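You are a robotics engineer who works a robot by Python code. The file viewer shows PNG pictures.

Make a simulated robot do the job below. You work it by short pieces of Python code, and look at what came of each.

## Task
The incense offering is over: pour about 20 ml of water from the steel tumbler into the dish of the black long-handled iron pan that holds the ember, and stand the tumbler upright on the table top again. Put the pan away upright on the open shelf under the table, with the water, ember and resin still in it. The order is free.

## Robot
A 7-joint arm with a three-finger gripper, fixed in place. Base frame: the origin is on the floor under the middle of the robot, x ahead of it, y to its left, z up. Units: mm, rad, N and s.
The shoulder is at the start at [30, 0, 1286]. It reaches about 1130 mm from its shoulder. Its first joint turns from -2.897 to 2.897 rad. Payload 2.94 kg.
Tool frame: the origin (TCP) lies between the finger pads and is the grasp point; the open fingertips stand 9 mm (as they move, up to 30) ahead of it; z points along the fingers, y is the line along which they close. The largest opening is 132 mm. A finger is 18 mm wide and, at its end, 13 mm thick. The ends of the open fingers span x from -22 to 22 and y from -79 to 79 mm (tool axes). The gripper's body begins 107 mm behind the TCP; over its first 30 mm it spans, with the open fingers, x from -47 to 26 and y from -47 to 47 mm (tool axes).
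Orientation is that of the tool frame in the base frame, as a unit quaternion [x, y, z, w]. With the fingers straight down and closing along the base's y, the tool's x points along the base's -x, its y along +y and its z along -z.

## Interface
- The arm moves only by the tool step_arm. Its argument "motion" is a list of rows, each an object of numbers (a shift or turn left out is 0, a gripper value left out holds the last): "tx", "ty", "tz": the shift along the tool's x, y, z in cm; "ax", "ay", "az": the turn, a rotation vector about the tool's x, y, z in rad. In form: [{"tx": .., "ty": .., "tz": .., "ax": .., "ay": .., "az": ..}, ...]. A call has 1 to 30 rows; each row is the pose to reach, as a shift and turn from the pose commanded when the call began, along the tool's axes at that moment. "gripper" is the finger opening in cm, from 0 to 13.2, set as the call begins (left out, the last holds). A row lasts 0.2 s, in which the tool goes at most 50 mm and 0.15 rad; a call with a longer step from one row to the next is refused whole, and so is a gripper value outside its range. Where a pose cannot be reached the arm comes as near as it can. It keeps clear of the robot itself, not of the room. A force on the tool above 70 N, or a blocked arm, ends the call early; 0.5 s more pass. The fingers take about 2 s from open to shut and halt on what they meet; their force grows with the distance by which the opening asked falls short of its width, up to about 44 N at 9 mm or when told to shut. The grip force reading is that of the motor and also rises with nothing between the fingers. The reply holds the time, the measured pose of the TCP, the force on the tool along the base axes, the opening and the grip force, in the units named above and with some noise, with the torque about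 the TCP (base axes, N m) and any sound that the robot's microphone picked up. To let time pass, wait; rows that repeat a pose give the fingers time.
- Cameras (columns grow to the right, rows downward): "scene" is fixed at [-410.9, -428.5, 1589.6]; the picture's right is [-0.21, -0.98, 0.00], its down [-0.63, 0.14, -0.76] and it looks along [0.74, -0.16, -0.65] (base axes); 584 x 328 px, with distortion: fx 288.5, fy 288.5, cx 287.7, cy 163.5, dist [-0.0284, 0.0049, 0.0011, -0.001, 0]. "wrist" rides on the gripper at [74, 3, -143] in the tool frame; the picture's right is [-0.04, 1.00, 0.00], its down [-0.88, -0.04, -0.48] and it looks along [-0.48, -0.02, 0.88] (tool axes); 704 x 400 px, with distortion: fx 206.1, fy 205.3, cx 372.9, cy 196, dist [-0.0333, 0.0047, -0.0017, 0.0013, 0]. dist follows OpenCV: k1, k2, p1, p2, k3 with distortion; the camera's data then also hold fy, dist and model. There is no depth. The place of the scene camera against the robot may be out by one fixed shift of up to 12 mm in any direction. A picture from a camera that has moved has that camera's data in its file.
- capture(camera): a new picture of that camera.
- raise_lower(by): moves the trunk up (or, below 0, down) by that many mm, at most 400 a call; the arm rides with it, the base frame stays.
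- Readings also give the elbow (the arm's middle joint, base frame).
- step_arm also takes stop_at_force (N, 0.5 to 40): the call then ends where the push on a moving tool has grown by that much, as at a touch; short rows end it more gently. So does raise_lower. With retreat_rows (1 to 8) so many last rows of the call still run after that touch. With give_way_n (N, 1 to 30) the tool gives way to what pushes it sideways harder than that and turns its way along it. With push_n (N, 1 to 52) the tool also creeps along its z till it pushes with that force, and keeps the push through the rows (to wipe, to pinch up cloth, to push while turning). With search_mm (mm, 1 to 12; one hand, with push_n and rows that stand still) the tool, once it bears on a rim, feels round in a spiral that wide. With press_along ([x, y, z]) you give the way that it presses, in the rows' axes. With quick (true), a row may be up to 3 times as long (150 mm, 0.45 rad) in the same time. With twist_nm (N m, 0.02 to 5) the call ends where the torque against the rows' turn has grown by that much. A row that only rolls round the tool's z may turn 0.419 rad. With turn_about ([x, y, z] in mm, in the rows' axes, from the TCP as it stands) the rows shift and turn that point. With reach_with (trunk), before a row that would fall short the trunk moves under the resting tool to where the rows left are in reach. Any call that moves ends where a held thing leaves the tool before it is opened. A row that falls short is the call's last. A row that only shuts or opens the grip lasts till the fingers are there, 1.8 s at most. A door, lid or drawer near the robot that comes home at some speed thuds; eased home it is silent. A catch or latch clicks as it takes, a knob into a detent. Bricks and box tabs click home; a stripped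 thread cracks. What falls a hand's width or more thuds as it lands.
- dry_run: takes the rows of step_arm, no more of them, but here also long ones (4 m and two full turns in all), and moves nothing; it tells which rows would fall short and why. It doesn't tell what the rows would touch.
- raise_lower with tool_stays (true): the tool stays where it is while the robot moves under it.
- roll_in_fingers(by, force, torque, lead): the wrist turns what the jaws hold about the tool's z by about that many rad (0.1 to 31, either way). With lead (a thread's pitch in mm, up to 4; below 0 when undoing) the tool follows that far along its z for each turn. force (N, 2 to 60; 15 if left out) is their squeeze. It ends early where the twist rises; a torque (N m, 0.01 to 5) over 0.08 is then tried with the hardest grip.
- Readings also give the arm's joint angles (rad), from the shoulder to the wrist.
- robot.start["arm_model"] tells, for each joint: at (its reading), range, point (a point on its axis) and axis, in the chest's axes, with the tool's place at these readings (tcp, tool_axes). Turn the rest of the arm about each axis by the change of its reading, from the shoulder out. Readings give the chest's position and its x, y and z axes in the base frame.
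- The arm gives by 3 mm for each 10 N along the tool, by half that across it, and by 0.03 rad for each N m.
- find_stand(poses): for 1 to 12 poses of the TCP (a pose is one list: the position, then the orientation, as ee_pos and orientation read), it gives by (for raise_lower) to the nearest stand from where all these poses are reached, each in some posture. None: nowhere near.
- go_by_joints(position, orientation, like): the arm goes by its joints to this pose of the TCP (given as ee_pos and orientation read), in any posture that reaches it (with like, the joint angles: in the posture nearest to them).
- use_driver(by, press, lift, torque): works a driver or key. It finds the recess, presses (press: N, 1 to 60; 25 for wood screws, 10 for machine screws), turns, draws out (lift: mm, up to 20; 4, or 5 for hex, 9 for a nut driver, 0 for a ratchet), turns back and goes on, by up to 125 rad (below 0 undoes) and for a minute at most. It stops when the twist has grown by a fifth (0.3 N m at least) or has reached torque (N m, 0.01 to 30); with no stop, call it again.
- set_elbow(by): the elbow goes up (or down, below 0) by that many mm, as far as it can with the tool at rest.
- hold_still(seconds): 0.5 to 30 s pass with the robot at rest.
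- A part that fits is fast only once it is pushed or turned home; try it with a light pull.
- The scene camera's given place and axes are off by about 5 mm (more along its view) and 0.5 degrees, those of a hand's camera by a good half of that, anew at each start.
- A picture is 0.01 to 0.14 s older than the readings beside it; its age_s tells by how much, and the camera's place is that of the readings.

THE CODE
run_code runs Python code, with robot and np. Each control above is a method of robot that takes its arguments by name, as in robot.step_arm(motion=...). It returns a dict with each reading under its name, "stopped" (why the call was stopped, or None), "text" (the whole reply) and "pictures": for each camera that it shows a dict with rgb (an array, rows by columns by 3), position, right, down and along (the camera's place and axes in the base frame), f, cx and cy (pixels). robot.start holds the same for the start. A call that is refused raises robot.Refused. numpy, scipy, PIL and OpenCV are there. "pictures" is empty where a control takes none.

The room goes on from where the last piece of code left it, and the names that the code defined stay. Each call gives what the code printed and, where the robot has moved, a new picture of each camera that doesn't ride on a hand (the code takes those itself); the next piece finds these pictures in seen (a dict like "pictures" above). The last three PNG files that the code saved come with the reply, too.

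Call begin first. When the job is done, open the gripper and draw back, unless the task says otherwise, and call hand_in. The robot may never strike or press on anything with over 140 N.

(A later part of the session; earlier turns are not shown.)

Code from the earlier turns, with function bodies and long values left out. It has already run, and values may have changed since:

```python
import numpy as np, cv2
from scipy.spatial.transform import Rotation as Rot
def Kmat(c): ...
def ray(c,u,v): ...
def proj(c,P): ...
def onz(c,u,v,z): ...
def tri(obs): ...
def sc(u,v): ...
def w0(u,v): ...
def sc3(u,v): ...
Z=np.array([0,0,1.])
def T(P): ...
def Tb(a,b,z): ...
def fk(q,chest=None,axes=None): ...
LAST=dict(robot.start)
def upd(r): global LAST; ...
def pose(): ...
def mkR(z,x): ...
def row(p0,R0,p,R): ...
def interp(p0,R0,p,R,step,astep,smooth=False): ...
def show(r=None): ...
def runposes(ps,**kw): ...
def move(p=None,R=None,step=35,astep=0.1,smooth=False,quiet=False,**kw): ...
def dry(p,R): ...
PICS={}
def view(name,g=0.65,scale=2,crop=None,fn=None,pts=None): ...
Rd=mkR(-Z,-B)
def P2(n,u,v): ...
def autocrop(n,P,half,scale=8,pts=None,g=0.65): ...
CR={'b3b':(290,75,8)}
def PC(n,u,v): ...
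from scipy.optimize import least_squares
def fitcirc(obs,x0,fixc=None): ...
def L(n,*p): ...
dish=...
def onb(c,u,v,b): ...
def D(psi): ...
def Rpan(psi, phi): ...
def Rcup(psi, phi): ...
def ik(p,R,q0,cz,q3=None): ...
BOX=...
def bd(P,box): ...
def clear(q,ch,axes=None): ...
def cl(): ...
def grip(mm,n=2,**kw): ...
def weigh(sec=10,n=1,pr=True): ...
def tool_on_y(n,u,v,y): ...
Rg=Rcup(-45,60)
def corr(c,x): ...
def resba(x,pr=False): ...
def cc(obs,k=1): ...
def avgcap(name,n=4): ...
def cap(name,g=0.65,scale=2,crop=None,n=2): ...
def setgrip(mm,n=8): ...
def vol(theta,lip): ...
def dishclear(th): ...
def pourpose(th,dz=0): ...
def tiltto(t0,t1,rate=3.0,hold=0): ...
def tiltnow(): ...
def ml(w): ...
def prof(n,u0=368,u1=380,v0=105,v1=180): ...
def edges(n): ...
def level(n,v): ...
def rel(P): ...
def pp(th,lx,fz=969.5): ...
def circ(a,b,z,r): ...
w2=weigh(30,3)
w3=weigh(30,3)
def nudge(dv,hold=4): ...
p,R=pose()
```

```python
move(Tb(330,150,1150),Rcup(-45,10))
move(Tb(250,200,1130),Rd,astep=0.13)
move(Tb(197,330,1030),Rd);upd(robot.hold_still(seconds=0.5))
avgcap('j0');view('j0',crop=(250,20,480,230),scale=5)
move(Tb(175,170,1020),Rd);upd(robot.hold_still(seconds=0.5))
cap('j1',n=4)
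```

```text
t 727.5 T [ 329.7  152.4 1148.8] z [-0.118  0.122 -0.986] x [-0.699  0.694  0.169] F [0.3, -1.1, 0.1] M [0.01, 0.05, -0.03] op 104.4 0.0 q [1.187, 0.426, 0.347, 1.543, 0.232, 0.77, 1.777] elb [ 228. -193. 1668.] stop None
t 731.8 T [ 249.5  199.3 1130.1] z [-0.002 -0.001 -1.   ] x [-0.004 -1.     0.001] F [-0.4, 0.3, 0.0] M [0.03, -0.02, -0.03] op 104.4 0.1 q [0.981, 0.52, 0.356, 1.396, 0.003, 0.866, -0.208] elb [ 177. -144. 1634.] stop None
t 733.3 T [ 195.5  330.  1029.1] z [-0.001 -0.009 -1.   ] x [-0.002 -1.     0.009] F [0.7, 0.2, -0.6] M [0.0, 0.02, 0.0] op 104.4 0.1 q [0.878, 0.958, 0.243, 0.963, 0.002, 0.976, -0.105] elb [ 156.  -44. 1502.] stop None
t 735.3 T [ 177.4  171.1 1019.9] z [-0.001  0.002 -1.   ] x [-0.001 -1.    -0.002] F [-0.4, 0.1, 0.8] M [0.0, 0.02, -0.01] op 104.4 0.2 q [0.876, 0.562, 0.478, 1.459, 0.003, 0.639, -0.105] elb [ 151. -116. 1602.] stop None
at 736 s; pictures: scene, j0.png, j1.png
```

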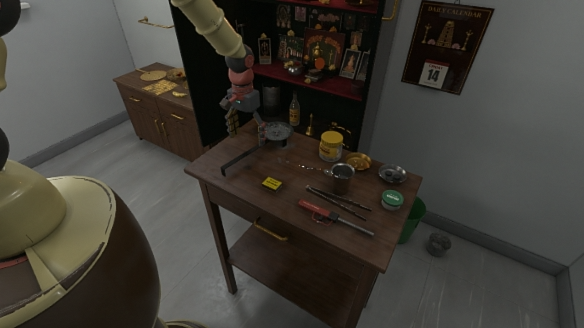

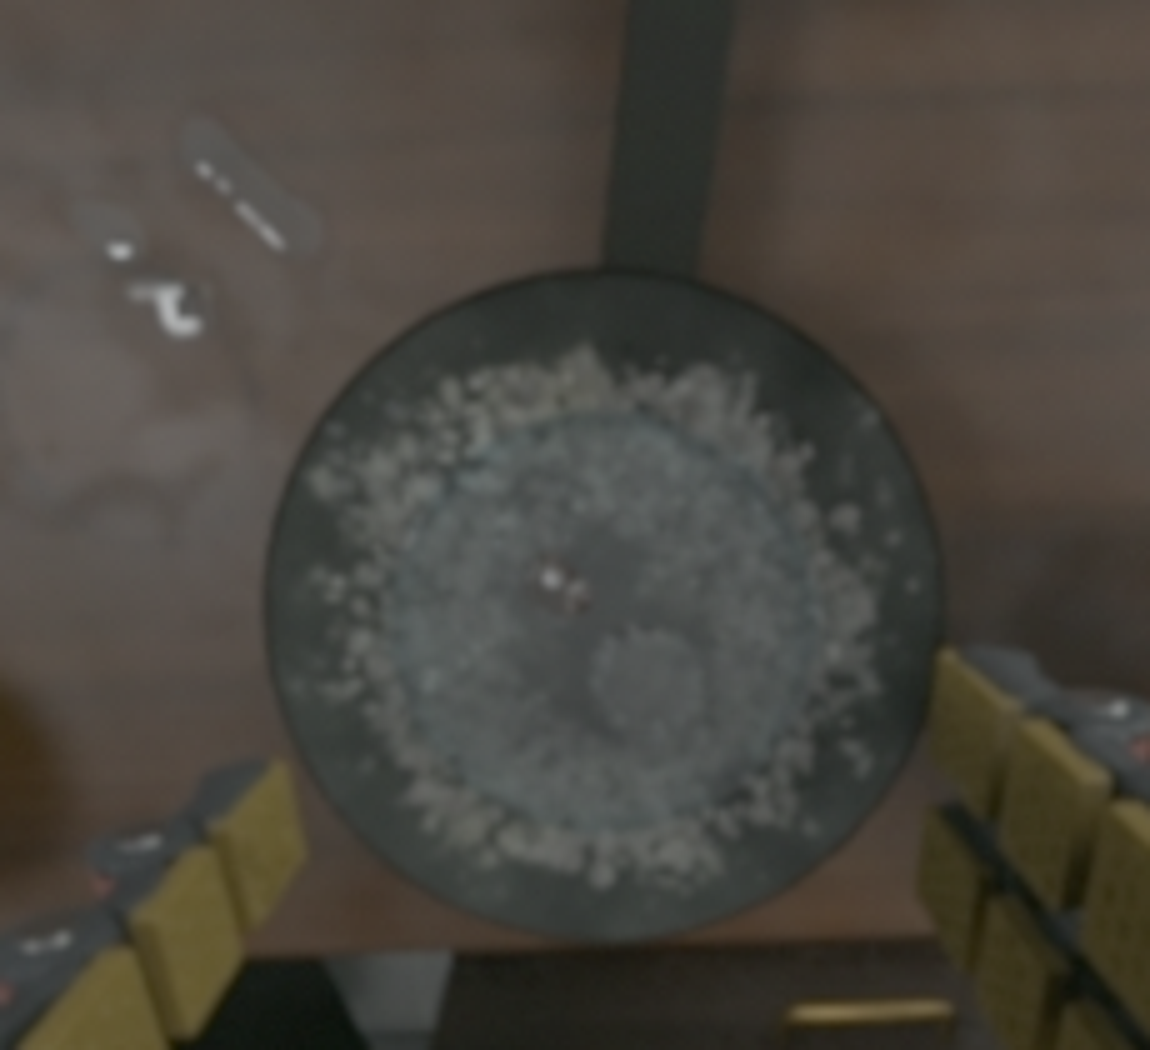

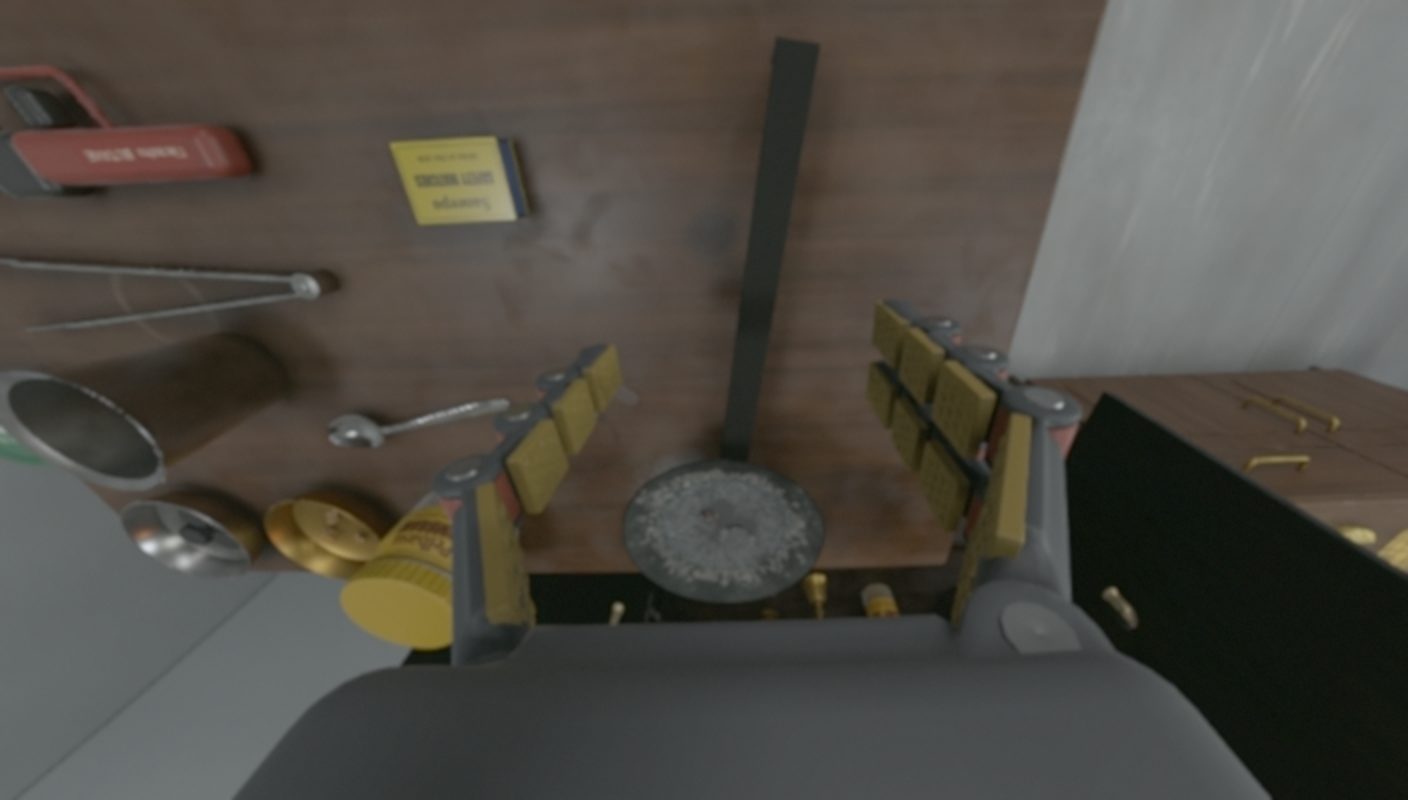

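```python
E1,e=tri([P2('j1',776,38),P2('a3',758,96),P2('a4',761,314),P2('h4',391,537),P2('f0',311,687),P2('h5',301,308)]);print(T(E1),e)
E2,e=tri([P2('j1',819,44),P2('a3',800,101),P2('a4',788,316),P2('h4',385,516),P2('f0',308,651),P2('h5',297,298)]);print(T(E2),e)
F1,e=tri([P2('h4',430,546),P2('h5',337,335),P2('i1',440,310)]);print('foot',T(F1),e)
# handle edges as 3-D lines
edgeR=[P2('j1',776,38),P2('j1',749,240),P2('j1',723,450),P2('a3',739,260),P2('a3',714,470),P2('a2',757,2),P2('a2',735,215),P2('h4',575,424),P2('h5',545,203),P2('f0',530,551)]
edgeL=[P2('j1',819,44),P2('j1',785,240),P2('j1',750,450),P2('a3',774,260),P2('a3',741,470),P2('a2',805,2),P2('a2',773,215),P2('h4',575,404),P2('h5',530,197),P2('f0',533,511)]
def fitline(obs):
    def res(x):
        P=Tb(x[0],60,x[1]);Q=Tb(x[2],240,x[3]);u=(Q-P)/np.linalg.norm(Q-P);r=[]
        for o in obs:
            oo,d=ray(*o);n=np.cross(u,d);r.append((oo-P)@n/np.linalg.norm(n))
        return r
    s=least_squares(res,[150,945,185,945]);return s.x,s.fun.round(1)
print(fitline(edgeR));print(fitline(edgeL))
CR['j0']=(250,20,5)
d2=[(PICS[n],u,v) for n,(c,u,v) in zip(['a2']*8+['a3']*4+['a1']*4+['b1']*4,dish)]+L('j0',(265,600),(610,268),(945,600),(610,941),(370,360),(850,370))+[P2('j1',*p) for p in ((623,530),(722,459),(825,530),(725,603))]+[P2('h5',*p) for p in ((513,168),(656,142),(600,117),(570,197))]
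print(fitcirc(d2,[960,60,190,320]))
pool=L('j0',(393,620),(605,413),(818,620),(605,831))
print(fitcirc(pool,[955,42,196,317],np.array([196,317.5])))
print('leg',[ (T(P),e) for P,e in [tri([P2('h5',630,223),P2('i1',658,227),P2('e0',654,210),P2('b2',1215,322)])]],[ (T(P),e) for P,e in [tri([P2('h5',612,229),P2('i1',643,231),P2('e0',640,215),P2('b2',1232,295)])]])
for n,o in dict(shelfFR=[P2('d1',803,81),P2('d2',750,196),P2('d3',563,254)],shelfBR=[P2('d1',878,235),P2('d2',798,320),P2('d3',686,368)],apronR=[P2('d1',832,516),P2('d0',772,123)]).items():
    P,e=tri(o);print(n,T(P),e)
```

```text
[158.746  52.815 942.499] [0.5, 1.8, 1.0, 0.4, 1.0, 2.8]
[140.893  54.912 941.167] [0.3, 1.4, 0.9, 0.4, 1.7, 1.3]
foot [157.422  54.324 907.723] [0.7, 0.9, 0.4]
(array([160.834, 945.792, 191.852, 941.346]), array([ 0.6,  0.5,  1.3, -0.2, -0.7, -0.5, -0.1,  2.1, -0.2, -2.6]))
(array([142.433, 943.217, 173.629, 941.437]), array([ 0.4,  0.2,  0.7, -0.8, -0.8,  0.3,  0.1,  0.4, -0. , -0.5]))
(array([963.861,  67.28 , 196.625, 317.965]), array([ 0.1,  1.3,  0.3, -1.7,  1.1,  2.2, -1.7, -2.8, -0. ,  0.9, -0.7, -1.7,  0.5,  2.1,  0.4, -1.1,  0.2,  0.7,  0.4, -1.1,  0.5, -1.9, -1.3,
        1.5, -0.9, -1.9, -0.5,  0.4,  0.6,  1.8, -3.3,  3. ,  3.1, -0.4]))
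(array([962.345,  42.123]), array([ 1.6, -0.1, -1.3, -0.1]))
leg [(array([249.58 , 314.997, 915.486]), [2.2, 1.4, 0.7, 0.8])] [(array([245.526, 296.177, 916.802]), [2.6, 3.3, 0.6, 2.3])]
shelfFR [683.03   42.601 333.938] [1.4, 2.0, 3.4]
shelfBR [691.866 372.955 337.253] [1.5, 2.2, 1.4]
apronR [680.36   17.242 768.897] [1.2, 1.2]
at 736 s; pictures: none, as the robot has not moved
```

```python
BOX['shelf']=([45,42,315],[705,378,337]);BOX['apron']=([35,15,765],[715,400,890])
PHI=50;SG=150
HE=Tb(150.3,54,941);PSI0=9.8
PGp=HE+SG*D(PSI0)+7*Z
cz=LAST['chest position'][2]
WP=[(PGp+150*Z-40*D(PSI0),PSI0,cz),(PGp,PSI0,cz),(PGp+110*Z,PSI0,cz),(Tb(330,20,1058),22,cz),(Tb(480,-110,1058),30,cz),(Tb(610,-205,1058),33,cz),(Tb(610,-205,680),33,945),(Tb(590,-205,430),28,945),(Tb(490,-130,420),20,945),(Tb(490,30,410),22,945),(Tb(513,198,400),25,945),(Tb(513,198,377),25,945)]
q=np.array([0.85,0.2,0.8,1.6,0,-0.5,0])
for p,psi,c in WP:
    o=[]
    for q3 in (0.8,1.2,1.55):
        q_,e=ik(p,Rpan(psi,PHI),q,c,q3);o.append((q_.round(2).tolist(),round(e,3),clear(q_,[5,-2,c])[0][0][0]))
    q=q_;print(T(p).round(),psi,o[0],o[1][2],o[2])
q,e=ik(WP[0][0],Rpan(PSI0,PHI),np.array([0.85,0.2,0.8,1.6,0,-0.5,0]),cz,0.8)
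move(Tb(175,150,1130),Rd)
r=upd(robot.go_by_joints(position=list(WP[0][0]),orientation=list(Rot.from_matrix(Rpan(PSI0,PHI)).as_quat()),like=list(q)));show();cl()
cap('k0')
```

```text
[ 169.  162. 1098.] 9.8 ([0.82, 0.15, 0.8, 1.88, 0.18, -0.56, -0.08], np.float64(0.0), 262) 262 ([0.82, -0.38, 1.55, 1.38, 0.35, -0.29, -0.26], np.float64(0.0), 262)
[176. 202. 948.] 9.8 ([0.83, 0.57, 0.8, 1.63, 0.13, -0.74, -0.03], np.float64(0.0), 112) 112 ([0.83, 0.14, 1.55, 1.06, 0.19, -0.48, -0.1], np.float64(0.0), 112)
[ 176.  202. 1058.] 9.8 ([0.83, 0.29, 0.8, 1.74, 0.17, -0.57, -0.07], np.float64(0.0), 222) 222 ([0.83, -0.18, 1.55, 1.2, 0.29, -0.31, -0.21], np.float64(0.0), 222)
[ 330.   20. 1058.] 22 ([1.24, 0.18, 0.8, 2.12, -0.08, -0.83, -0.0], np.float64(0.0), 247) 247 ([1.24, -0.47, 1.55, 1.68, -0.13, -0.5, 0.06], np.float64(0.0), 247)
[ 480. -110. 1058.] 30 ([1.8, 0.17, 0.8, 2.12, -0.52, -0.84, 0.02], np.float64(0.0), 313) 313 ([1.8, -0.47, 1.55, 1.69, -0.76, -0.56, 0.33], np.float64(0.0), 313)
[ 610. -205. 1058.] 33 ([2.17, 0.23, 0.8, 1.9, -0.97, -0.74, 0.21], np.float64(0.0), 378) 378 ([2.17, -0.3, 1.55, 1.41, -1.29, -0.62, 0.62], np.float64(0.0), 378)
[ 610. -205.  680.] 33 ([2.17, 0.21, 0.8, 1.91, -0.98, -0.74, 0.23], np.float64(0.0), 261) 261 ([2.17, -0.32, 1.55, 1.41, -1.31, -0.62, 0.65], np.float64(0.0), 261)
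[ 590. -205.  430.] 28 ([2.19, 0.89, 0.8, 1.56, -0.86, -0.95, -0.12], np.float64(0.0), 301) 302 ([2.19, 0.49, 1.55, 0.97, -1.03, -0.79, 0.15], np.float64(0.0), 305)
[ 490. -130.  420.] 20 ([1.97, 0.93, 0.8, 1.67, -0.71, -1.05, -0.22], np.float64(0.0), 210) 221 ([1.97, 0.49, 1.55, 1.1, -0.84, -0.87, -0.0], np.float64(0.0), 236)
[490.  30. 410.] 22 ([1.58, 0.95, 0.8, 1.45, -0.41, -0.92, -0.03], np.float64(0.0), 62) 85 ([1.58, 0.58, 1.55, 0.81, -0.51, -0.69, 0.12], np.float64(0.0), 109)
[513. 198. 400.] 25 ([1.37, 1.05, 0.8, 1.01, -0.22, -0.59, 0.07], np.float64(0.0), -37) -7 ([1.37, 0.89, 1.55, 0.12, -0.43, -0.3, 0.3], np.float64(0.0), 29)
[513. 198. 377.] 25 ([1.37, 1.1, 0.8, 0.95, -0.22, -0.59, 0.07], np.float64(0.0), -36) -4 ([1.37, 0.98, 1.53, 0.03, -0.44, -0.29, 0.31], np.float64(0.0), 37)
t 737.9 T [ 177.3  149.1 1130.5] z [-0.004 -0.002 -1.   ] x [-0.002 -1.     0.002] F [0.1, -0.2, 1.0] M [0.0, -0.03, 0.06] op 104.4 0.1 q [0.881, 0.374, 0.431, 1.555, 0.003, 0.78, -0.108] elb [ 142. -175. 1664.] stop None
t 740.5 T [ 169.4  162.8 1098.4] z [ 0.128  0.752 -0.647] x [-0.112 -0.637 -0.763] F [-0.7, 0.9, 0.4] M [0.01, -0.01, -0.03] op 104.4 0.0 q [0.824, 0.124, 0.812, 1.883, 0.176, -0.553, -0.07] elb [ 127. -212. 1654.] stop None
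  clear [(266, 'wr', 'top'), (284, 'wr', 'apron')] wrist [ 137.  -43. 1274.] trunk [-395.0, 145.0]
at 740 s; pictures: scene, k0.png
```

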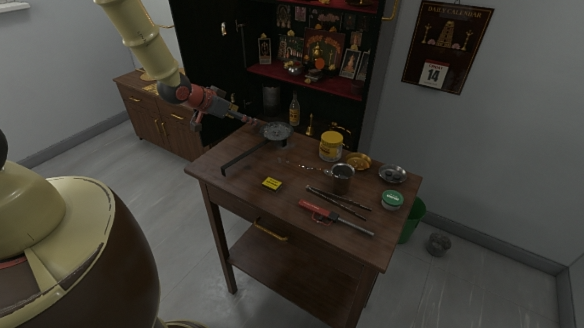

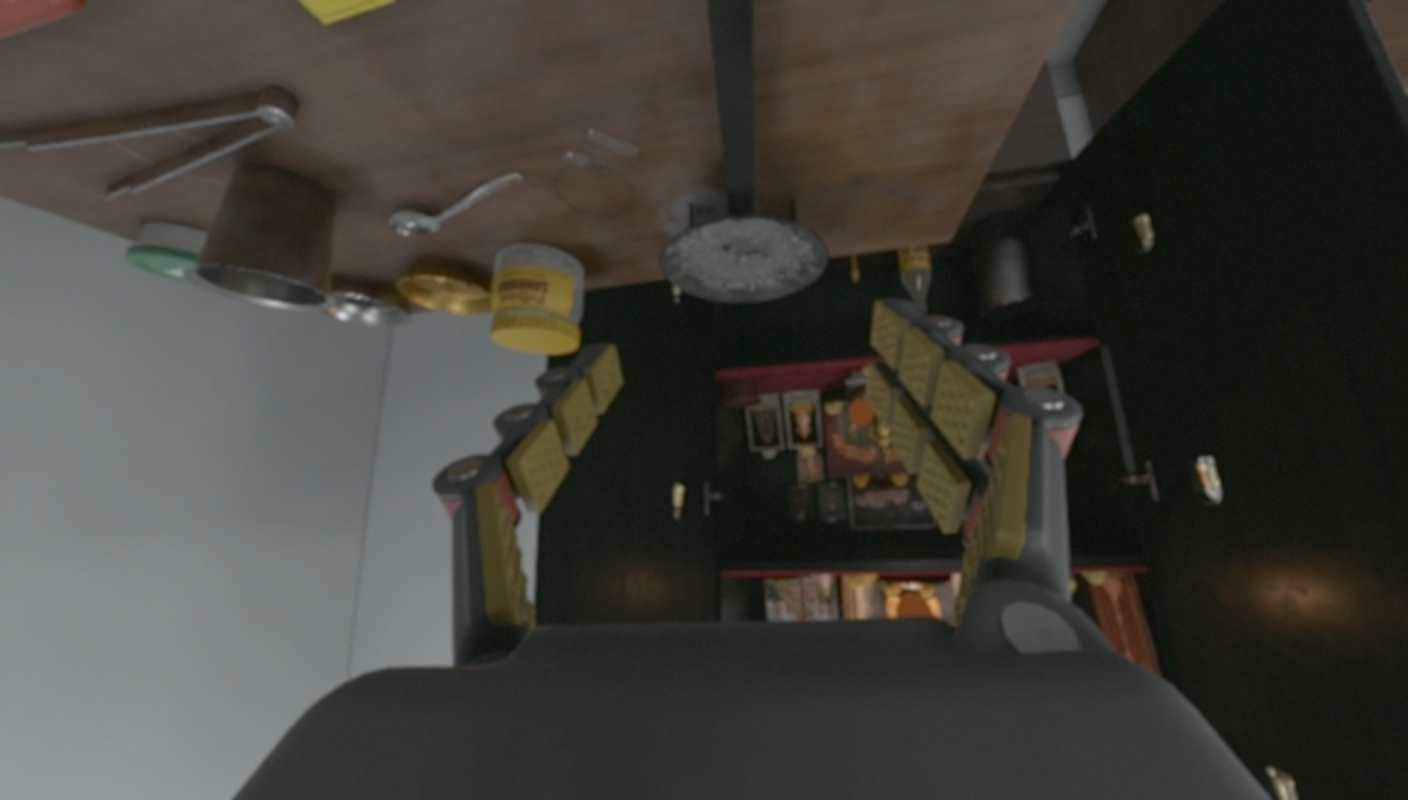

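```python
for s_ in (120,150):
  for ae,psi in ((450,25),(490,25),(490,20),(520,18)):
    p=Tb(ae,62,377)+s_*D(psi);dc=T(Tb(ae,62,0)+268*D(psi));o=[]
    for q3 in (1.0,1.3,1.55):
        q_,e=ik(p,Rpan(psi,PHI),np.array([1.37,0.98,q3,0.3,-0.44,-0.29,0.31]),945,q3);o.append(clear(q_,[5,-2,945])[0][0][0])
    print(s_,ae,psi,'dish',dc.round()[:2],o,q_.round(2))
def seg(p,psi,n=None,speed=55,quiet=False,phi=None,**kw):
    p0,R0=pose();R=Rpan(psi,PHI if phi is None else phi)
    rv=Rot.from_matrix(R0.T@R).as_rotvec()
    d=np.linalg.norm(p-p0)+np.linalg.norm(rv)*120
    n=n or int(np.clip(np.ceil(d/speed/0.2),8,30))
    ps=[]
    for i in range(1,n+1):
        u=i/n;f=(1-np.cos(np.pi*u))/2
        ps.append((p0+(p-p0)*f,R0@Rot.from_rotvec(rv*f).as_matrix()))
    r=runposes(ps,**kw)
    if not quiet: show();cl()
    return r
setgrip(40,8)
seg(Tb(330,20,1065),22);seg(Tb(480,-110,1065),30);seg(Tb(610,-205,1065),33)
show(upd(robot.raise_lower(by=max(-400,LAST['trunk travel left (down, up)'][0]))));cl()
seg(Tb(590,-205,430),28);seg(Tb(490,-130,420),20)
```

```text
120 450 25 dish [563. 305.] [-13, 12, 40] [ 1.38  0.89  1.55  0.2  -0.36 -0.38  0.22]
120 490 25 dish [603. 305.] [-2, 24, 55] [ 1.44  0.97  1.55  0.04 -0.59 -0.32  0.42]
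120 490 20 dish [582. 314.] [1, 27, 57] [ 1.46  0.97  1.54  0.03 -0.81 -0.35  0.55]
120 520 18 dish [603. 317.] [11, 38, 59] [ 1.5   1.02  1.46  0.03 -1.01 -0.37  0.7 ]
150 450 25 dish [563. 305.] [-22, 6, 37] [ 1.37  0.98  1.53  0.03 -0.44 -0.29  0.32]
150 490 25 dish [603. 305.] [-10, 20, 40] [ 1.43  1.04  1.43  0.03 -0.64 -0.28  0.47]
150 490 20 dish [582. 314.] [-8, 22, 41] [ 1.44  1.05  1.43  0.03 -0.85 -0.32  0.62]
150 520 18 dish [603. 317.] [2, 36, 44] [ 1.48  1.1   1.35  0.03 -1.06 -0.34  0.77]
t 743.9 T [ 168.8  161.9 1096.9] z [ 0.134  0.753 -0.644] x [-0.112 -0.635 -0.765] F [0.1, 0.6, -0.1] M [0.01, 0.03, 0.02] op 39.7 0.0 q [0.824, 0.127, 0.813, 1.881, 0.178, -0.557, -0.072] elb [ 127. -213. 1654.] stop None
  mean [0.08, -0.05, -0.17]
t 748.8 T [ 331.8   20.3 1066.2] z [ 0.282  0.712 -0.643] x [-0.24  -0.597 -0.766] F [0.7, 0.1, 0.1] M [-0.01, 0.0, -0.02] op 39.7 0.0 q [1.25, 0.035, 0.941, 2.044, -0.115, -0.75, 0.021] elb [ 212. -255. 1646.] stop None
  clear [(258, 'wr', 'top'), (280, 'wr', 'apron')] wrist [ 258. -173. 1241.] trunk [-395.0, 145.0]
t 753.7 T [ 478.8 -108.7 1063.2] z [ 0.384  0.663 -0.642] x [-0.32  -0.557 -0.767] F [-0.6, 0.2, -0.9] M [0.0, 0.01, 0.0] op 39.7 0.1 q [1.801, 0.052, 0.927, 2.059, -0.553, -0.787, 0.068] elb [ 304. -333. 1645.] stop None
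  clear [(320, 'wr', 'top'), (344, 'wr', 'apron')] wrist [ 379. -291. 1238.] trunk [-395.0, 145.0]
t 757.9 T [ 608.2 -205.6 1066.2] z [ 0.415  0.644 -0.643] x [-0.351 -0.538 -0.766] F [0.3, -0.2, 0.3] M [-0.05, -0.01, 0.0] op 39.7 0.0 q [2.168, 0.213, 0.789, 1.927, -0.981, -0.742, 0.232] elb [ 369. -399. 1634.] stop None
  clear [(387, 'wr', 'top'), (410, 'wr', 'apron')] wrist [ 500. -382. 1239.] trunk [-395.0, 145.0]
t 765.5 T [ 608.5 -205.2  671.8] z [ 0.415  0.644 -0.643] x [-0.351 -0.538 -0.766] F [-0.8, -0.1, 0.7] M [0.05, 0.02, -0.03] op 39.7 0.0 q [2.169, 0.208, 0.824, 1.897, -0.981, -0.742, 0.232] elb [ 370. -400. 1240.] stop None
  clear [(267, 'wr', 'dh'), (293, 'wr', 'top')] wrist [ 501. -382.  844.] trunk [0.0, 540.0]
t 771.2 T [ 591.  -203.2  429.6] z [ 0.362  0.677 -0.64 ] x [-0.299 -0.566 -0.768] F [0.1, 0.1, 0.4] M [0.04, 0.05, 0.01] op 39.7 0.1 q [2.189, 0.766, 1.007, 1.428, -0.887, -0.915, -0.065] elb [ 475. -391. 1018.] stop None
  clear [(305, 'l4', 'dh'), (310, 'fore', 'dh')] wrist [ 497. -390.  602.] trunk [-7.0, 533.0]
t 774.1 T [ 490.8 -130.3  420.2] z [ 0.26   0.718 -0.646] x [-0.223 -0.606 -0.764] F [-0.2, 0.3, 0.5] M [0.01, -0.03, 0.02] op 39.7 0.1 q [1.962, 0.742, 1.093, 1.477, -0.745, -0.988, -0.152] elb [ 442. -314. 1009.] stop None
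  clear [(221, 'l4', 'dh'), (228, 'fore', 'dh')] wrist [ 422. -326.  594.] trunk [-7.0, 533.0]
at 774 s; pictures: scene
```

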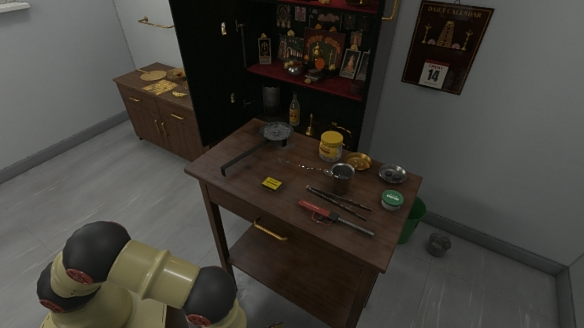

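```python
def elbtable():
    p,R=pose();q=np.array(LAST['joint angles']);c=LAST['chest position'][2]
    for q3 in (0.6,0.9,1.2,1.4,1.6):
        q_,e=ik(p,R,q,c,q3);cc_,P=clear(q_,[5,-2,c]);print('   ',q_.round(2),P[3].round(),cc_[0])
elbtable()
r=upd(robot.set_elbow(by=-60));show();cl();print(r['text'][:300])
seg(Tb(505,-40,412),20)
seg(Tb(515,30,410),20)
elbtable()
```

```text
[ 1.97  1.04  0.6   1.8  -0.7  -1.08 -0.26] [ 500. -294. 1000.] (207, 'l4', 'dh')
    [ 1.97  0.86  0.9   1.6  -0.73 -1.03 -0.2 ] [ 470. -305. 1005.] (213, 'l4', 'dh')
    [ 1.97  0.68  1.2   1.39 -0.77 -0.96 -0.12] [ 433. -320. 1008.] (222, 'l4', 'dh')
    [ 1.97  0.57  1.4   1.23 -0.81 -0.9  -0.05] [ 405. -331. 1008.] (230, 'l4', 'dh')
    [ 1.97  0.45  1.6   1.07 -0.86 -0.85  0.03] [ 373. -343. 1005.] (238, 'l4', 'dh')
t 775.8 T [ 490.9 -130.6  420.1] z [ 0.26   0.718 -0.646] x [-0.223 -0.606 -0.764] F [-0.7, 0.6, 0.6] M [0.01, -0.01, 0.02] op 39.7 0.1 q [1.962, 0.871, 0.962, 1.525, -0.726, -1.026, -0.19] elb [ 463. -304. 1006.] stop None
  clear [(216, 'l4', 'dh'), (223, 'fore', 'dh')] wrist [ 422. -326.  594.] trunk [-7.0, 533.0]
clock: 775.8
ee_pos: [-7.2, -489.4, 420.1]
orientation: [0.483, 0.768, -0.223, 0.357]
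contact_force: [-0.7, 0.6, 0.6]
torque: [0.01, -0.01, 0.02]
opening: 39.7
grip_force: 0.1
joint angles: [1.962, 0.871, 0.962, 1.525, -0.726, -1.026, -0.19]
elbow: [-112.3, -348.4, 1005.8]
out of reach, approached a
t 778.0 T [503.2 -40.8 413.2] z [ 0.269  0.715 -0.645] x [-0.221 -0.606 -0.764] F [-0.4, -0.1, -0.3] M [0.02, -0.01, 0.0] op 39.7 0.1 q [1.754, 0.918, 0.904, 1.429, -0.578, -0.965, -0.084] elb [ 432. -233. 1003.] stop None
  clear [(131, 'l4', 'dh'), (138, 'fore', 'dh')] wrist [ 434. -237.  584.] trunk [-25.0, 515.0]
t 780.1 T [515.8  30.3 408.7] z [ 0.257  0.726 -0.638] x [-0.218 -0.599 -0.77 ] F [0.0, -0.5, 0.1] M [-0.04, 0.0, -0.02] op 39.7 0.0 q [1.642, 0.967, 0.838, 1.339, -0.525, -0.883, 0.002] elb [ 412. -193.  998.] stop None
  clear [(80, 'l4', 'dh'), (85, 'fore', 'dh')] wrist [ 448. -169.  580.] trunk [-25.0, 515.0]
    [ 1.64  1.09  0.6   1.5  -0.51 -0.93 -0.03] [ 434. -178.  994.] (66, 'l4', 'dh')
    [ 1.64  0.94  0.9   1.28 -0.54 -0.86  0.01] [ 410. -197.  992.] (80, 'l4', 'dh')
    [ 1.64  0.8   1.2   1.03 -0.58 -0.78  0.08] [ 381. -222.  985.] (96, 'l4', 'dh')
    [ 1.64  0.72  1.4   0.84 -0.63 -0.72  0.14] [ 358. -241.  978.] (109, 'l4', 'dh')
    [ 1.64  0.65  1.6   0.63 -0.69 -0.65  0.22] [ 333. -262.  966.] (122, 'fore', 'dh')
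at 780 s; pictures: scene
```

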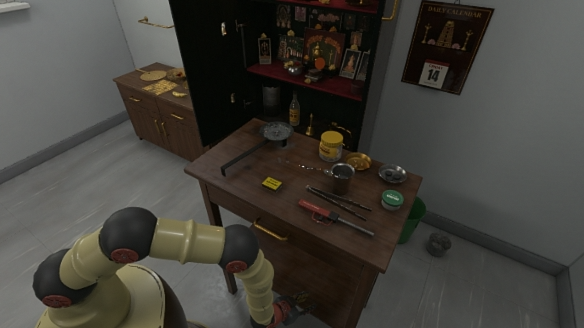

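```python
r=upd(robot.set_elbow(by=-32));show();cl();print(r['text'][-420:])
def predict(p,psi,dq3=0):
    q=np.array(LAST['joint angles']);c=LAST['chest position'][2]
    q_,e=ik(p,Rpan(psi,PHI),q,c,q[2]+dq3);return clear(q_,[5,-2,c])[0][0][0]
for b in (70,110):
    p=Tb(515+(b-30)*0.2,b,408)
    c=predict(p,20,-0.3);print('predicted',c)
    if c<20: break
    seg(p,20)
```

```text
t 781.8 T [515.7  29.2 409.4] z [ 0.257  0.726 -0.638] x [-0.218 -0.599 -0.77 ] F [-0.3, 0.6, 0.9] M [0.03, 0.01, 0.02] op 39.7 0.1 q [1.642, 0.529, 1.642, 0.675, -0.707, -0.641, 0.25] elb [ 323. -266.  965.] stop None
  clear [(128, 'fore', 'dh'), (131, 'l4', 'dh')] wrist [ 450. -168.  583.] trunk [-25.0, 515.0]
 781.8
ee_pos: [89.9, -618.7, 409.4]
orientation: [0.48, 0.767, -0.224, 0.362]
contact_force: [-0.3, 0.6, 0.9]
torque: [0.03, 0.01, 0.02]
opening: 39.7
grip_force: 0.1
joint angles: [1.642, 0.529, 1.642, 0.675, -0.707, -0.641, 0.25]
elbow: [13.1, -274.1, 964.7]
trunk travel left (down, up): [-25.0, 515.0]
chest position: [-0.3, -3.2, 932.9]
chest axes: [[1.0, 0.0, -0.0004], [0.0, 1.0, 0.0031], [0.0004, -0.0031, 1.0]]
predicted 81
t 784.5 T [523.6  70.  408.3] z [ 0.257  0.717 -0.648] x [-0.22  -0.61  -0.761] F [-0.2, -0.5, -0.5] M [-0.03, 0.01, 0.0] op 39.7 0.1 q [1.583, 0.672, 1.461, 0.71, -0.637, -0.614, 0.23] elb [ 338. -237.  967.] stop None
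  clear [(89, 'fore', 'dh'), (92, 'l4', 'dh')] wrist [ 457. -125.  584.] trunk [2.0, 542.0]
predicted 46
t 787.3 T [530.7 109.4 407.9] z [ 0.272  0.716 -0.643] x [-0.219 -0.605 -0.765] F [0.2, 0.8, 0.4] M [-0.06, 0.02, 0.01] op 39.7 0.1 q [1.532, 0.74, 1.396, 0.654, -0.593, -0.565, 0.244] elb [ 334. -216.  956.] stop None
  clear [(61, 'fore', 'dh'), (65, 'l4', 'dh')] wrist [462. -85. 582.] trunk [-10.0, 530.0]
at 787 s; pictures: scene
```

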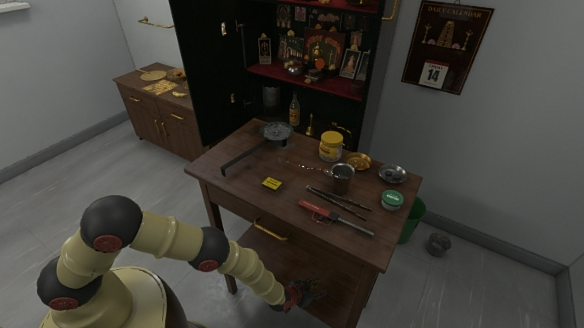

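```python
def tuck(target=1.55,stepmm=10,maxn=6):
    for i in range(maxn):
        q=LAST['joint angles']
        if q[2]>=target or q[3]<0.14: break
        p0,R0=pose();t0=LAST['clock']
        upd(robot.set_elbow(by=-stepmm));p,R=pose()
        print('   tuck q3 %.2f->%.2f q4 %.2f dt %.1f dp'%(q[2],LAST['joint angles'][2],LAST['joint angles'][3],LAST['clock']-t0),(p-p0).round(1),'dR %.2f'%np.degrees(np.linalg.norm(Rot.from_matrix(R0.T@R).as_rotvec())))
        if LAST['joint angles'][2]<q[2]+0.01: break
tuck();cl()
for p in (Tb(538,145,402),Tb(543,170,395),Tb(546,189,388)):
    c=predict(p,20,-0.2);print('predicted',c)
    if c<15: break
    seg(p,20);tuck();cl()
cap('k1',g=0.5)
```

```text
tuck q3 1.40->1.49 q4 0.58 dt 0.9 dp [ 0.1 -0.4  0.5] dR 0.27
   tuck q3 1.49->1.58 q4 0.47 dt 0.7 dp [ 0.   0.5 -3.2] dR 0.00
  clear [(76, 'fore', 'dh'), (81, 'l4', 'dh')] wrist [461. -86. 579.] trunk [2.0, 543.0]
predicted 44
t 791.5 T [537.1 146.  404.6] z [ 0.266  0.721 -0.64 ] x [-0.223 -0.6   -0.768] F [0.7, 0.1, -0.6] M [0.01, 0.0, 0.02] op 39.7 0.0 q [1.497, 0.791, 1.407, 0.503, -0.639, -0.489, 0.339] elb [ 323. -208.  935.] stop None
  clear [(46, 'fore', 'dh'), (49, 'l4', 'dh')] wrist [469. -49. 577.] trunk [2.0, 543.0]
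   tuck q3 1.41->1.50 q4 0.41 dt 1.0 dp [-1.5 -0.6  2.6] dR 0.00
   tuck q3 1.50->1.53 q4 0.36 dt 0.6 dp [ 0.5 -0.9 -1.9] dR 0.15
   tuck q3 1.53->1.57 q4 0.30 dt 0.5 dp [ 0.  -0.1 -0.1] dR 0.15
  clear [(62, 'fore', 'dh'), (66, 'l4', 'dh')] wrist [470. -50. 577.] trunk [2.0, 543.0]
predicted 35
t 795.3 T [543.1 171.1 394.9] z [ 0.256  0.723 -0.641] x [-0.218 -0.603 -0.767] F [0.2, -0.1, 0.2] M [0.0, -0.03, 0.0] op 39.7 0.0 q [1.478, 0.859, 1.421, 0.351, -0.714, -0.429, 0.431] elb [ 318. -206.  909.] stop None
  clear [(42, 'l4', 'dh'), (43, 'fore', 'dh')] wrist [475. -28. 568.] trunk [2.0, 543.0]
   tuck q3 1.42->1.46 q4 0.32 dt 0.8 dp [-0.9  0.9  1.9] dR 0.00
   tuck q3 1.46->1.48 q4 0.29 dt 0.7 dp [-0.1  0.   0.2] dR 0.00
   tuck q3 1.48->1.52 q4 0.22 dt 0.6 dp [ 0.  -0.1  0.1] dR 0.00
   tuck q3 1.52->1.55 q4 0.17 dt 0.5 dp [ 0.   0.2 -0.3] dR 0.00
  clear [(56, 'fore', 'dh'), (57, 'l4', 'dh')] wrist [475. -28. 572.] trunk [0.0, 540.0]
predicted 28
t 800.5 T [544.6 189.5 386.4] z [ 0.256  0.723 -0.641] x [-0.218 -0.603 -0.767] F [0.2, -0.1, -0.4] M [0.0, 0.02, 0.03] op 39.7 0.0 q [1.459, 0.944, 1.37, 0.283, -0.733, -0.398, 0.471] elb [ 314. -199.  893.] stop None
  clear [(32, 'l4', 'dh'), (36, 'fore', 'dh')] wrist [476.  -8. 560.] trunk [0.0, 540.0]
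   tuck q3 1.37->1.40 q4 0.25 dt 0.6 dp [-0.5 -0.3  1.9] dR 0.19
   tuck q3 1.40->1.46 q4 0.18 dt 0.7 dp [ 0.1  1.  -2.3] dR 0.00
   tuck q3 1.46->1.48 q4 0.13 dt 0.6 dp [ 0.8 -0.8 -0.7] dR 0.00
  clear [(46, 'l4', 'dh'), (50, 'fore', 'dh')] wrist [478.  -8. 559.] trunk [2.0, 542.0]
at 802 s; pictures: scene, k1.png
```

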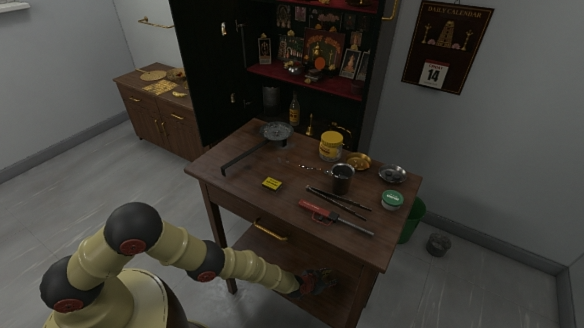

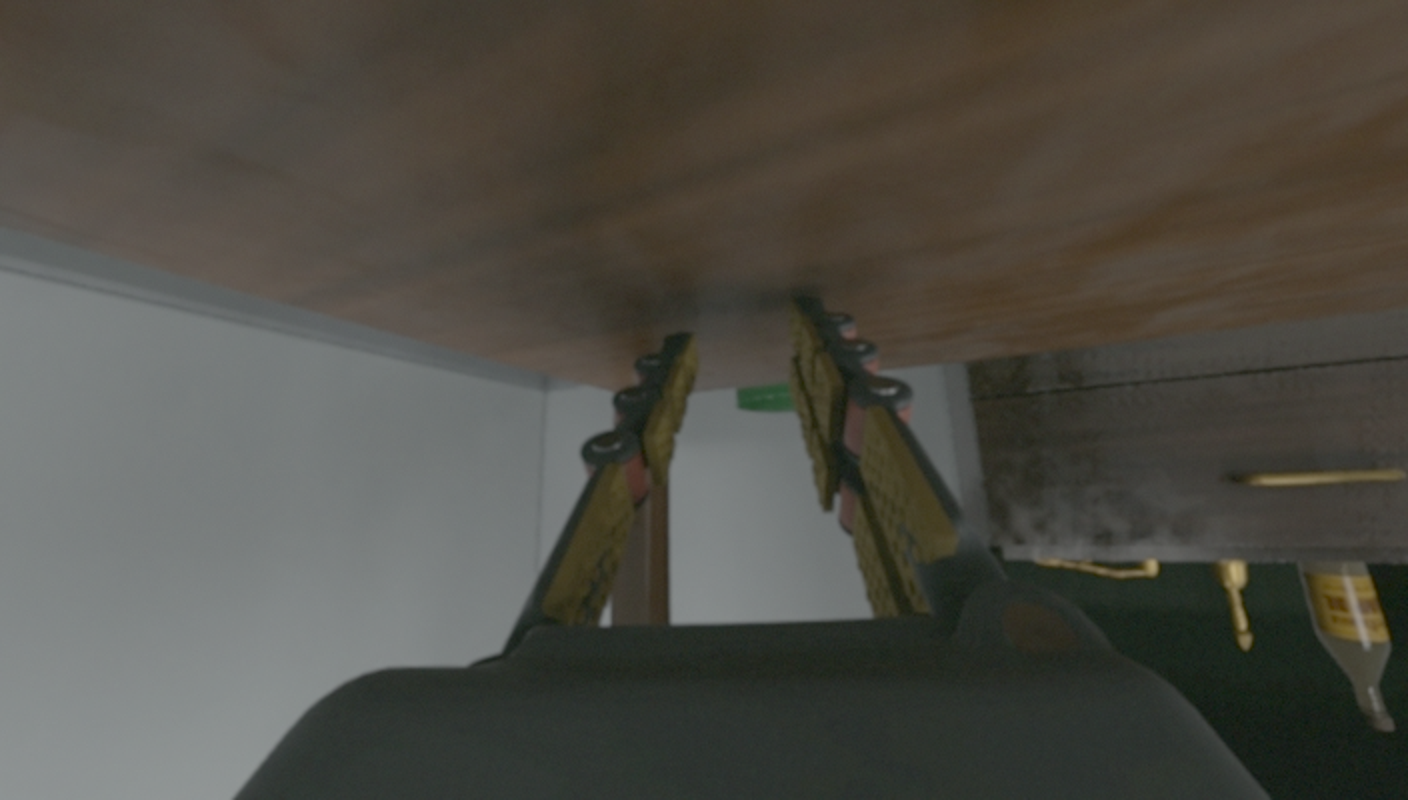

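```python
def touchdown(maxmm,thr=1.0,step=1.0):
    for i in range(int(maxmm/step)):
        r=nudge(-step*Z,3);f=r['mean force'];print(T(r['ee_pos']).round(1),f)
        if f[2]>thr: return True
    return False
touchdown(24,1.2,1.5);show();cl()
zshelf_tcp=LAST['ee_pos'][2];print(zshelf_tcp)
p,R=pose()
seg(p+15*Z-15*D(20),20)
seg(Tb(530,110,405),20);seg(Tb(490,-130,420),20)
```

```text
[544.3 189.6 383.5] [-0.14, 0.35, 2.85]
t 803.6 T [544.3 189.6 383.5] z [ 0.261  0.719 -0.644] x [-0.217 -0.607 -0.765] F [-0.2, -0.5, 2.6] M [0.01, -0.08, -0.05] op 39.7 0.1 q [1.457, 0.927, 1.475, 0.133, -0.843, -0.349, 0.586] elb [ 302. -214.  876.] stop None
  clear [(45, 'l4', 'dh'), (49, 'fore', 'dh')] wrist [477.  -7. 559.] trunk [2.0, 542.0]
383.5
t 806.2 T [539.4 175.2 398.4] z [ 0.263  0.719 -0.643] x [-0.226 -0.602 -0.765] F [-1.0, 0.4, 1.1] M [-0.04, 0.0, 0.02] op 39.7 0.0 q [1.466, 0.883, 1.473, 0.237, -0.735, -0.394, 0.476] elb [ 308. -214.  906.] stop None
  clear [(43, 'fore', 'dh'), (44, 'l4', 'dh')] wrist [471. -21. 573.] trunk [2.0, 542.0]
t 808.7 T [531.2 111.9 405.1] z [ 0.262  0.724 -0.638] x [-0.216 -0.601 -0.77 ] F [-0.7, 0.5, 0.0] M [-0.02, 0.0, 0.01] op 39.7 0.0 q [1.538, 0.763, 1.585, 0.353, -0.705, -0.504, 0.363] elb [ 310. -238.  935.] stop None
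  clear [(78, 'fore', 'dh'), (83, 'l4', 'dh')] wrist [464. -87. 578.] trunk [-14.0, 526.0]
t 813.7 T [ 489.  -131.6  421. ] z [ 0.261  0.716 -0.647] x [-0.218 -0.609 -0.762] F [0.7, 0.0, 0.0] M [0.0, -0.02, -0.01] op 39.7 0.0 q [1.967, 0.447, 1.681, 0.962, -0.881, -0.836, 0.047] elb [ 359. -351. 1008.] stop None
  clear [(246, 'l4', 'dh'), (250, 'fore', 'dh')] wrist [ 423. -329.  597.] trunk [-23.0, 517.0]
at 814 s; pictures: scene
```

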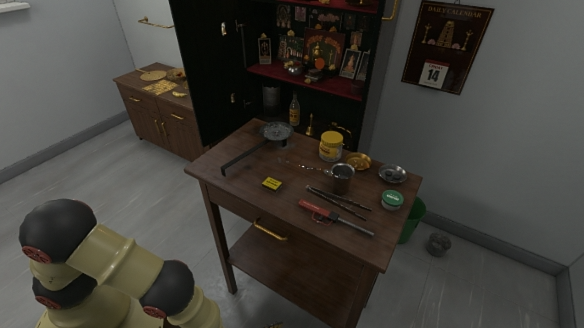

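```python
cap('k2',g=0.5)
for z in (348,):
    print('d3 front',[T(onz(*P2('d3',u,v),z)).round()[:2].tolist() for u,v in ((563,254),(700,235),(1000,197),(1400,153))],'back',[T(onz(*P2('d3',u,v),z)).round()[:2].tolist() for u,v in ((686,368),(850,359),(1134,339))],'right',T(onz(*P2('d3',600,325),z)))
    print('d2 front',[T(onz(*P2('d2',u,v),z)).round()[:2].tolist() for u,v in ((750,196),(900,163),(1200,102),(1400,58))],'back',[T(onz(*P2('d2',u,v),z)).round()[:2].tolist() for u,v in ((798,320),(1000,299),(1246,266))])
    print('d1',T(onz(*P2('d1',803,81),z)),T(onz(*P2('d1',878,235),z)),T(onz(*P2('d1',1200,140),z)))
    print('k1 back',[T(onz(*P2('k1',u,v),z)).round()[:2].tolist() for u,v in ((740,387),(960,362),(1350,309))],'right',[T(onz(*P2('k1',u,v),z)).round()[:2].tolist() for u,v in ((0,226),(300,310),(560,377))])
seg(Tb(590,-205,430),28);seg(Tb(610,-205,680),33)
show(upd(robot.raise_lower(by=380)));cl()
seg(Tb(480,-110,1080),30,speed=90);seg(Tb(330,20,1080),22,speed=90)
SG=140
PGp=HE+SG*D(PSI0)+7*Z
seg(PGp+90*Z-40*D(PSI0),PSI0,speed=80)
cap('k3',n=3)
```

```text
d3 front [[669.0, 27.0], [570.0, 27.0], [387.0, 26.0], [184.0, 30.0]] back [[681.0, 340.0], [450.0, 359.0], [90.0, 366.0]] right [712.606 156.614 348.   ]
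d2 front [[679.0, 22.0], [552.0, 22.0], [350.0, 25.0], [247.0, 25.0]] back [[689.0, 341.0], [387.0, 368.0], [89.0, 365.0]]
d1 [678.901  28.974 348.   ] [686.95  355.038 348.   ] [288.577 369.335 348.   ]
k1 back [[612.0, 353.0], [450.0, 358.0], [264.0, 346.0]] right [[709.0, 65.0], [711.0, 126.0], [707.0, 259.0]]
t 816.7 T [ 589.  -207.   430.1] z [ 0.36   0.682 -0.637] x [-0.301 -0.561 -0.771] F [0.1, 0.6, -0.1] M [-0.02, -0.02, -0.01] op 39.7 0.0 q [2.197, 0.529, 1.548, 0.939, -1.03, -0.812, 0.14] elb [ 402. -403. 1008.] stop None
  clear [(311, 'l4', 'dh'), (315, 'fore', 'dh')] wrist [ 496. -393.  602.] trunk [-23.0, 517.0]
t 822.4 T [ 610.8 -202.5  680.2] z [ 0.415  0.639 -0.648] x [-0.353 -0.543 -0.762] F [0.6, -0.1, -0.2] M [-0.02, -0.02, 0.0] op 39.7 0.1 q [2.161, -0.105, 1.302, 1.569, -1.141, -0.656, 0.447] elb [ 309. -408. 1224.] stop None
  clear [(263, 'wr', 'dh'), (287, 'wr', 'top')] wrist [ 503. -378.  854.] trunk [-23.0, 517.0]
t 828.7 T [ 610.9 -202.4 1059.3] z [ 0.415  0.64  -0.647] x [-0.352 -0.543 -0.762] F [1.3, 0.4, -0.6] M [0.01, 0.0, 0.02] op 39.7 0.1 q [2.161, -0.084, 1.243, 1.618, -1.131, -0.66, 0.435] elb [ 314. -409. 1604.] stop None
  clear [(381, 'wr', 'top'), (404, 'wr', 'apron')] wrist [ 502. -379. 1233.] trunk [-403.0, 137.0]
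t 831.8 T [ 479.6 -110.3 1079.8] z [ 0.387  0.661 -0.643] x [-0.324 -0.555 -0.766] F [0.1, -0.6, -0.1] M [0.01, 0.03, 0.0] op 39.7 0.0 q [1.799, -0.38, 1.347, 1.826, -0.724, -0.585, 0.298] elb [ 223. -380. 1631.] stop None
  clear [(333, 'wr', 'top'), (357, 'wr', 'apron')] wrist [ 380. -292. 1254.] trunk [-395.0, 145.0]
t 834.7 T [ 329.7   20.3 1080.2] z [ 0.291  0.708 -0.643] x [-0.238 -0.598 -0.766] F [-0.2, 0.0, -1.2] M [0.0, 0.0, -0.04] op 39.7 0.0 q [1.237, -0.45, 1.436, 1.768, -0.122, -0.487, 0.054] elb [ 164. -347. 1620.] stop None
  clear [(271, 'wr', 'top'), (293, 'wr', 'apron')] wrist [ 255. -174. 1254.] trunk [-395.0, 145.0]
t 838.4 T [ 166.7  151.6 1039.4] z [ 0.131  0.753 -0.645] x [-0.109 -0.636 -0.764] F [-0.3, 0.1, -0.3] M [-0.01, -0.01, -0.02] op 39.7 0.0 q [0.819, -0.154, 1.428, 1.461, 0.208, -0.473, -0.105] elb [ 124. -254. 1576.] stop None
  clear [(206, 'wr', 'top'), (225, 'wr', 'apron')] wrist [ 134.  -54. 1214.] trunk [-395.0, 145.0]
at 838 s; pictures: scene, k2.png, k3.png
```

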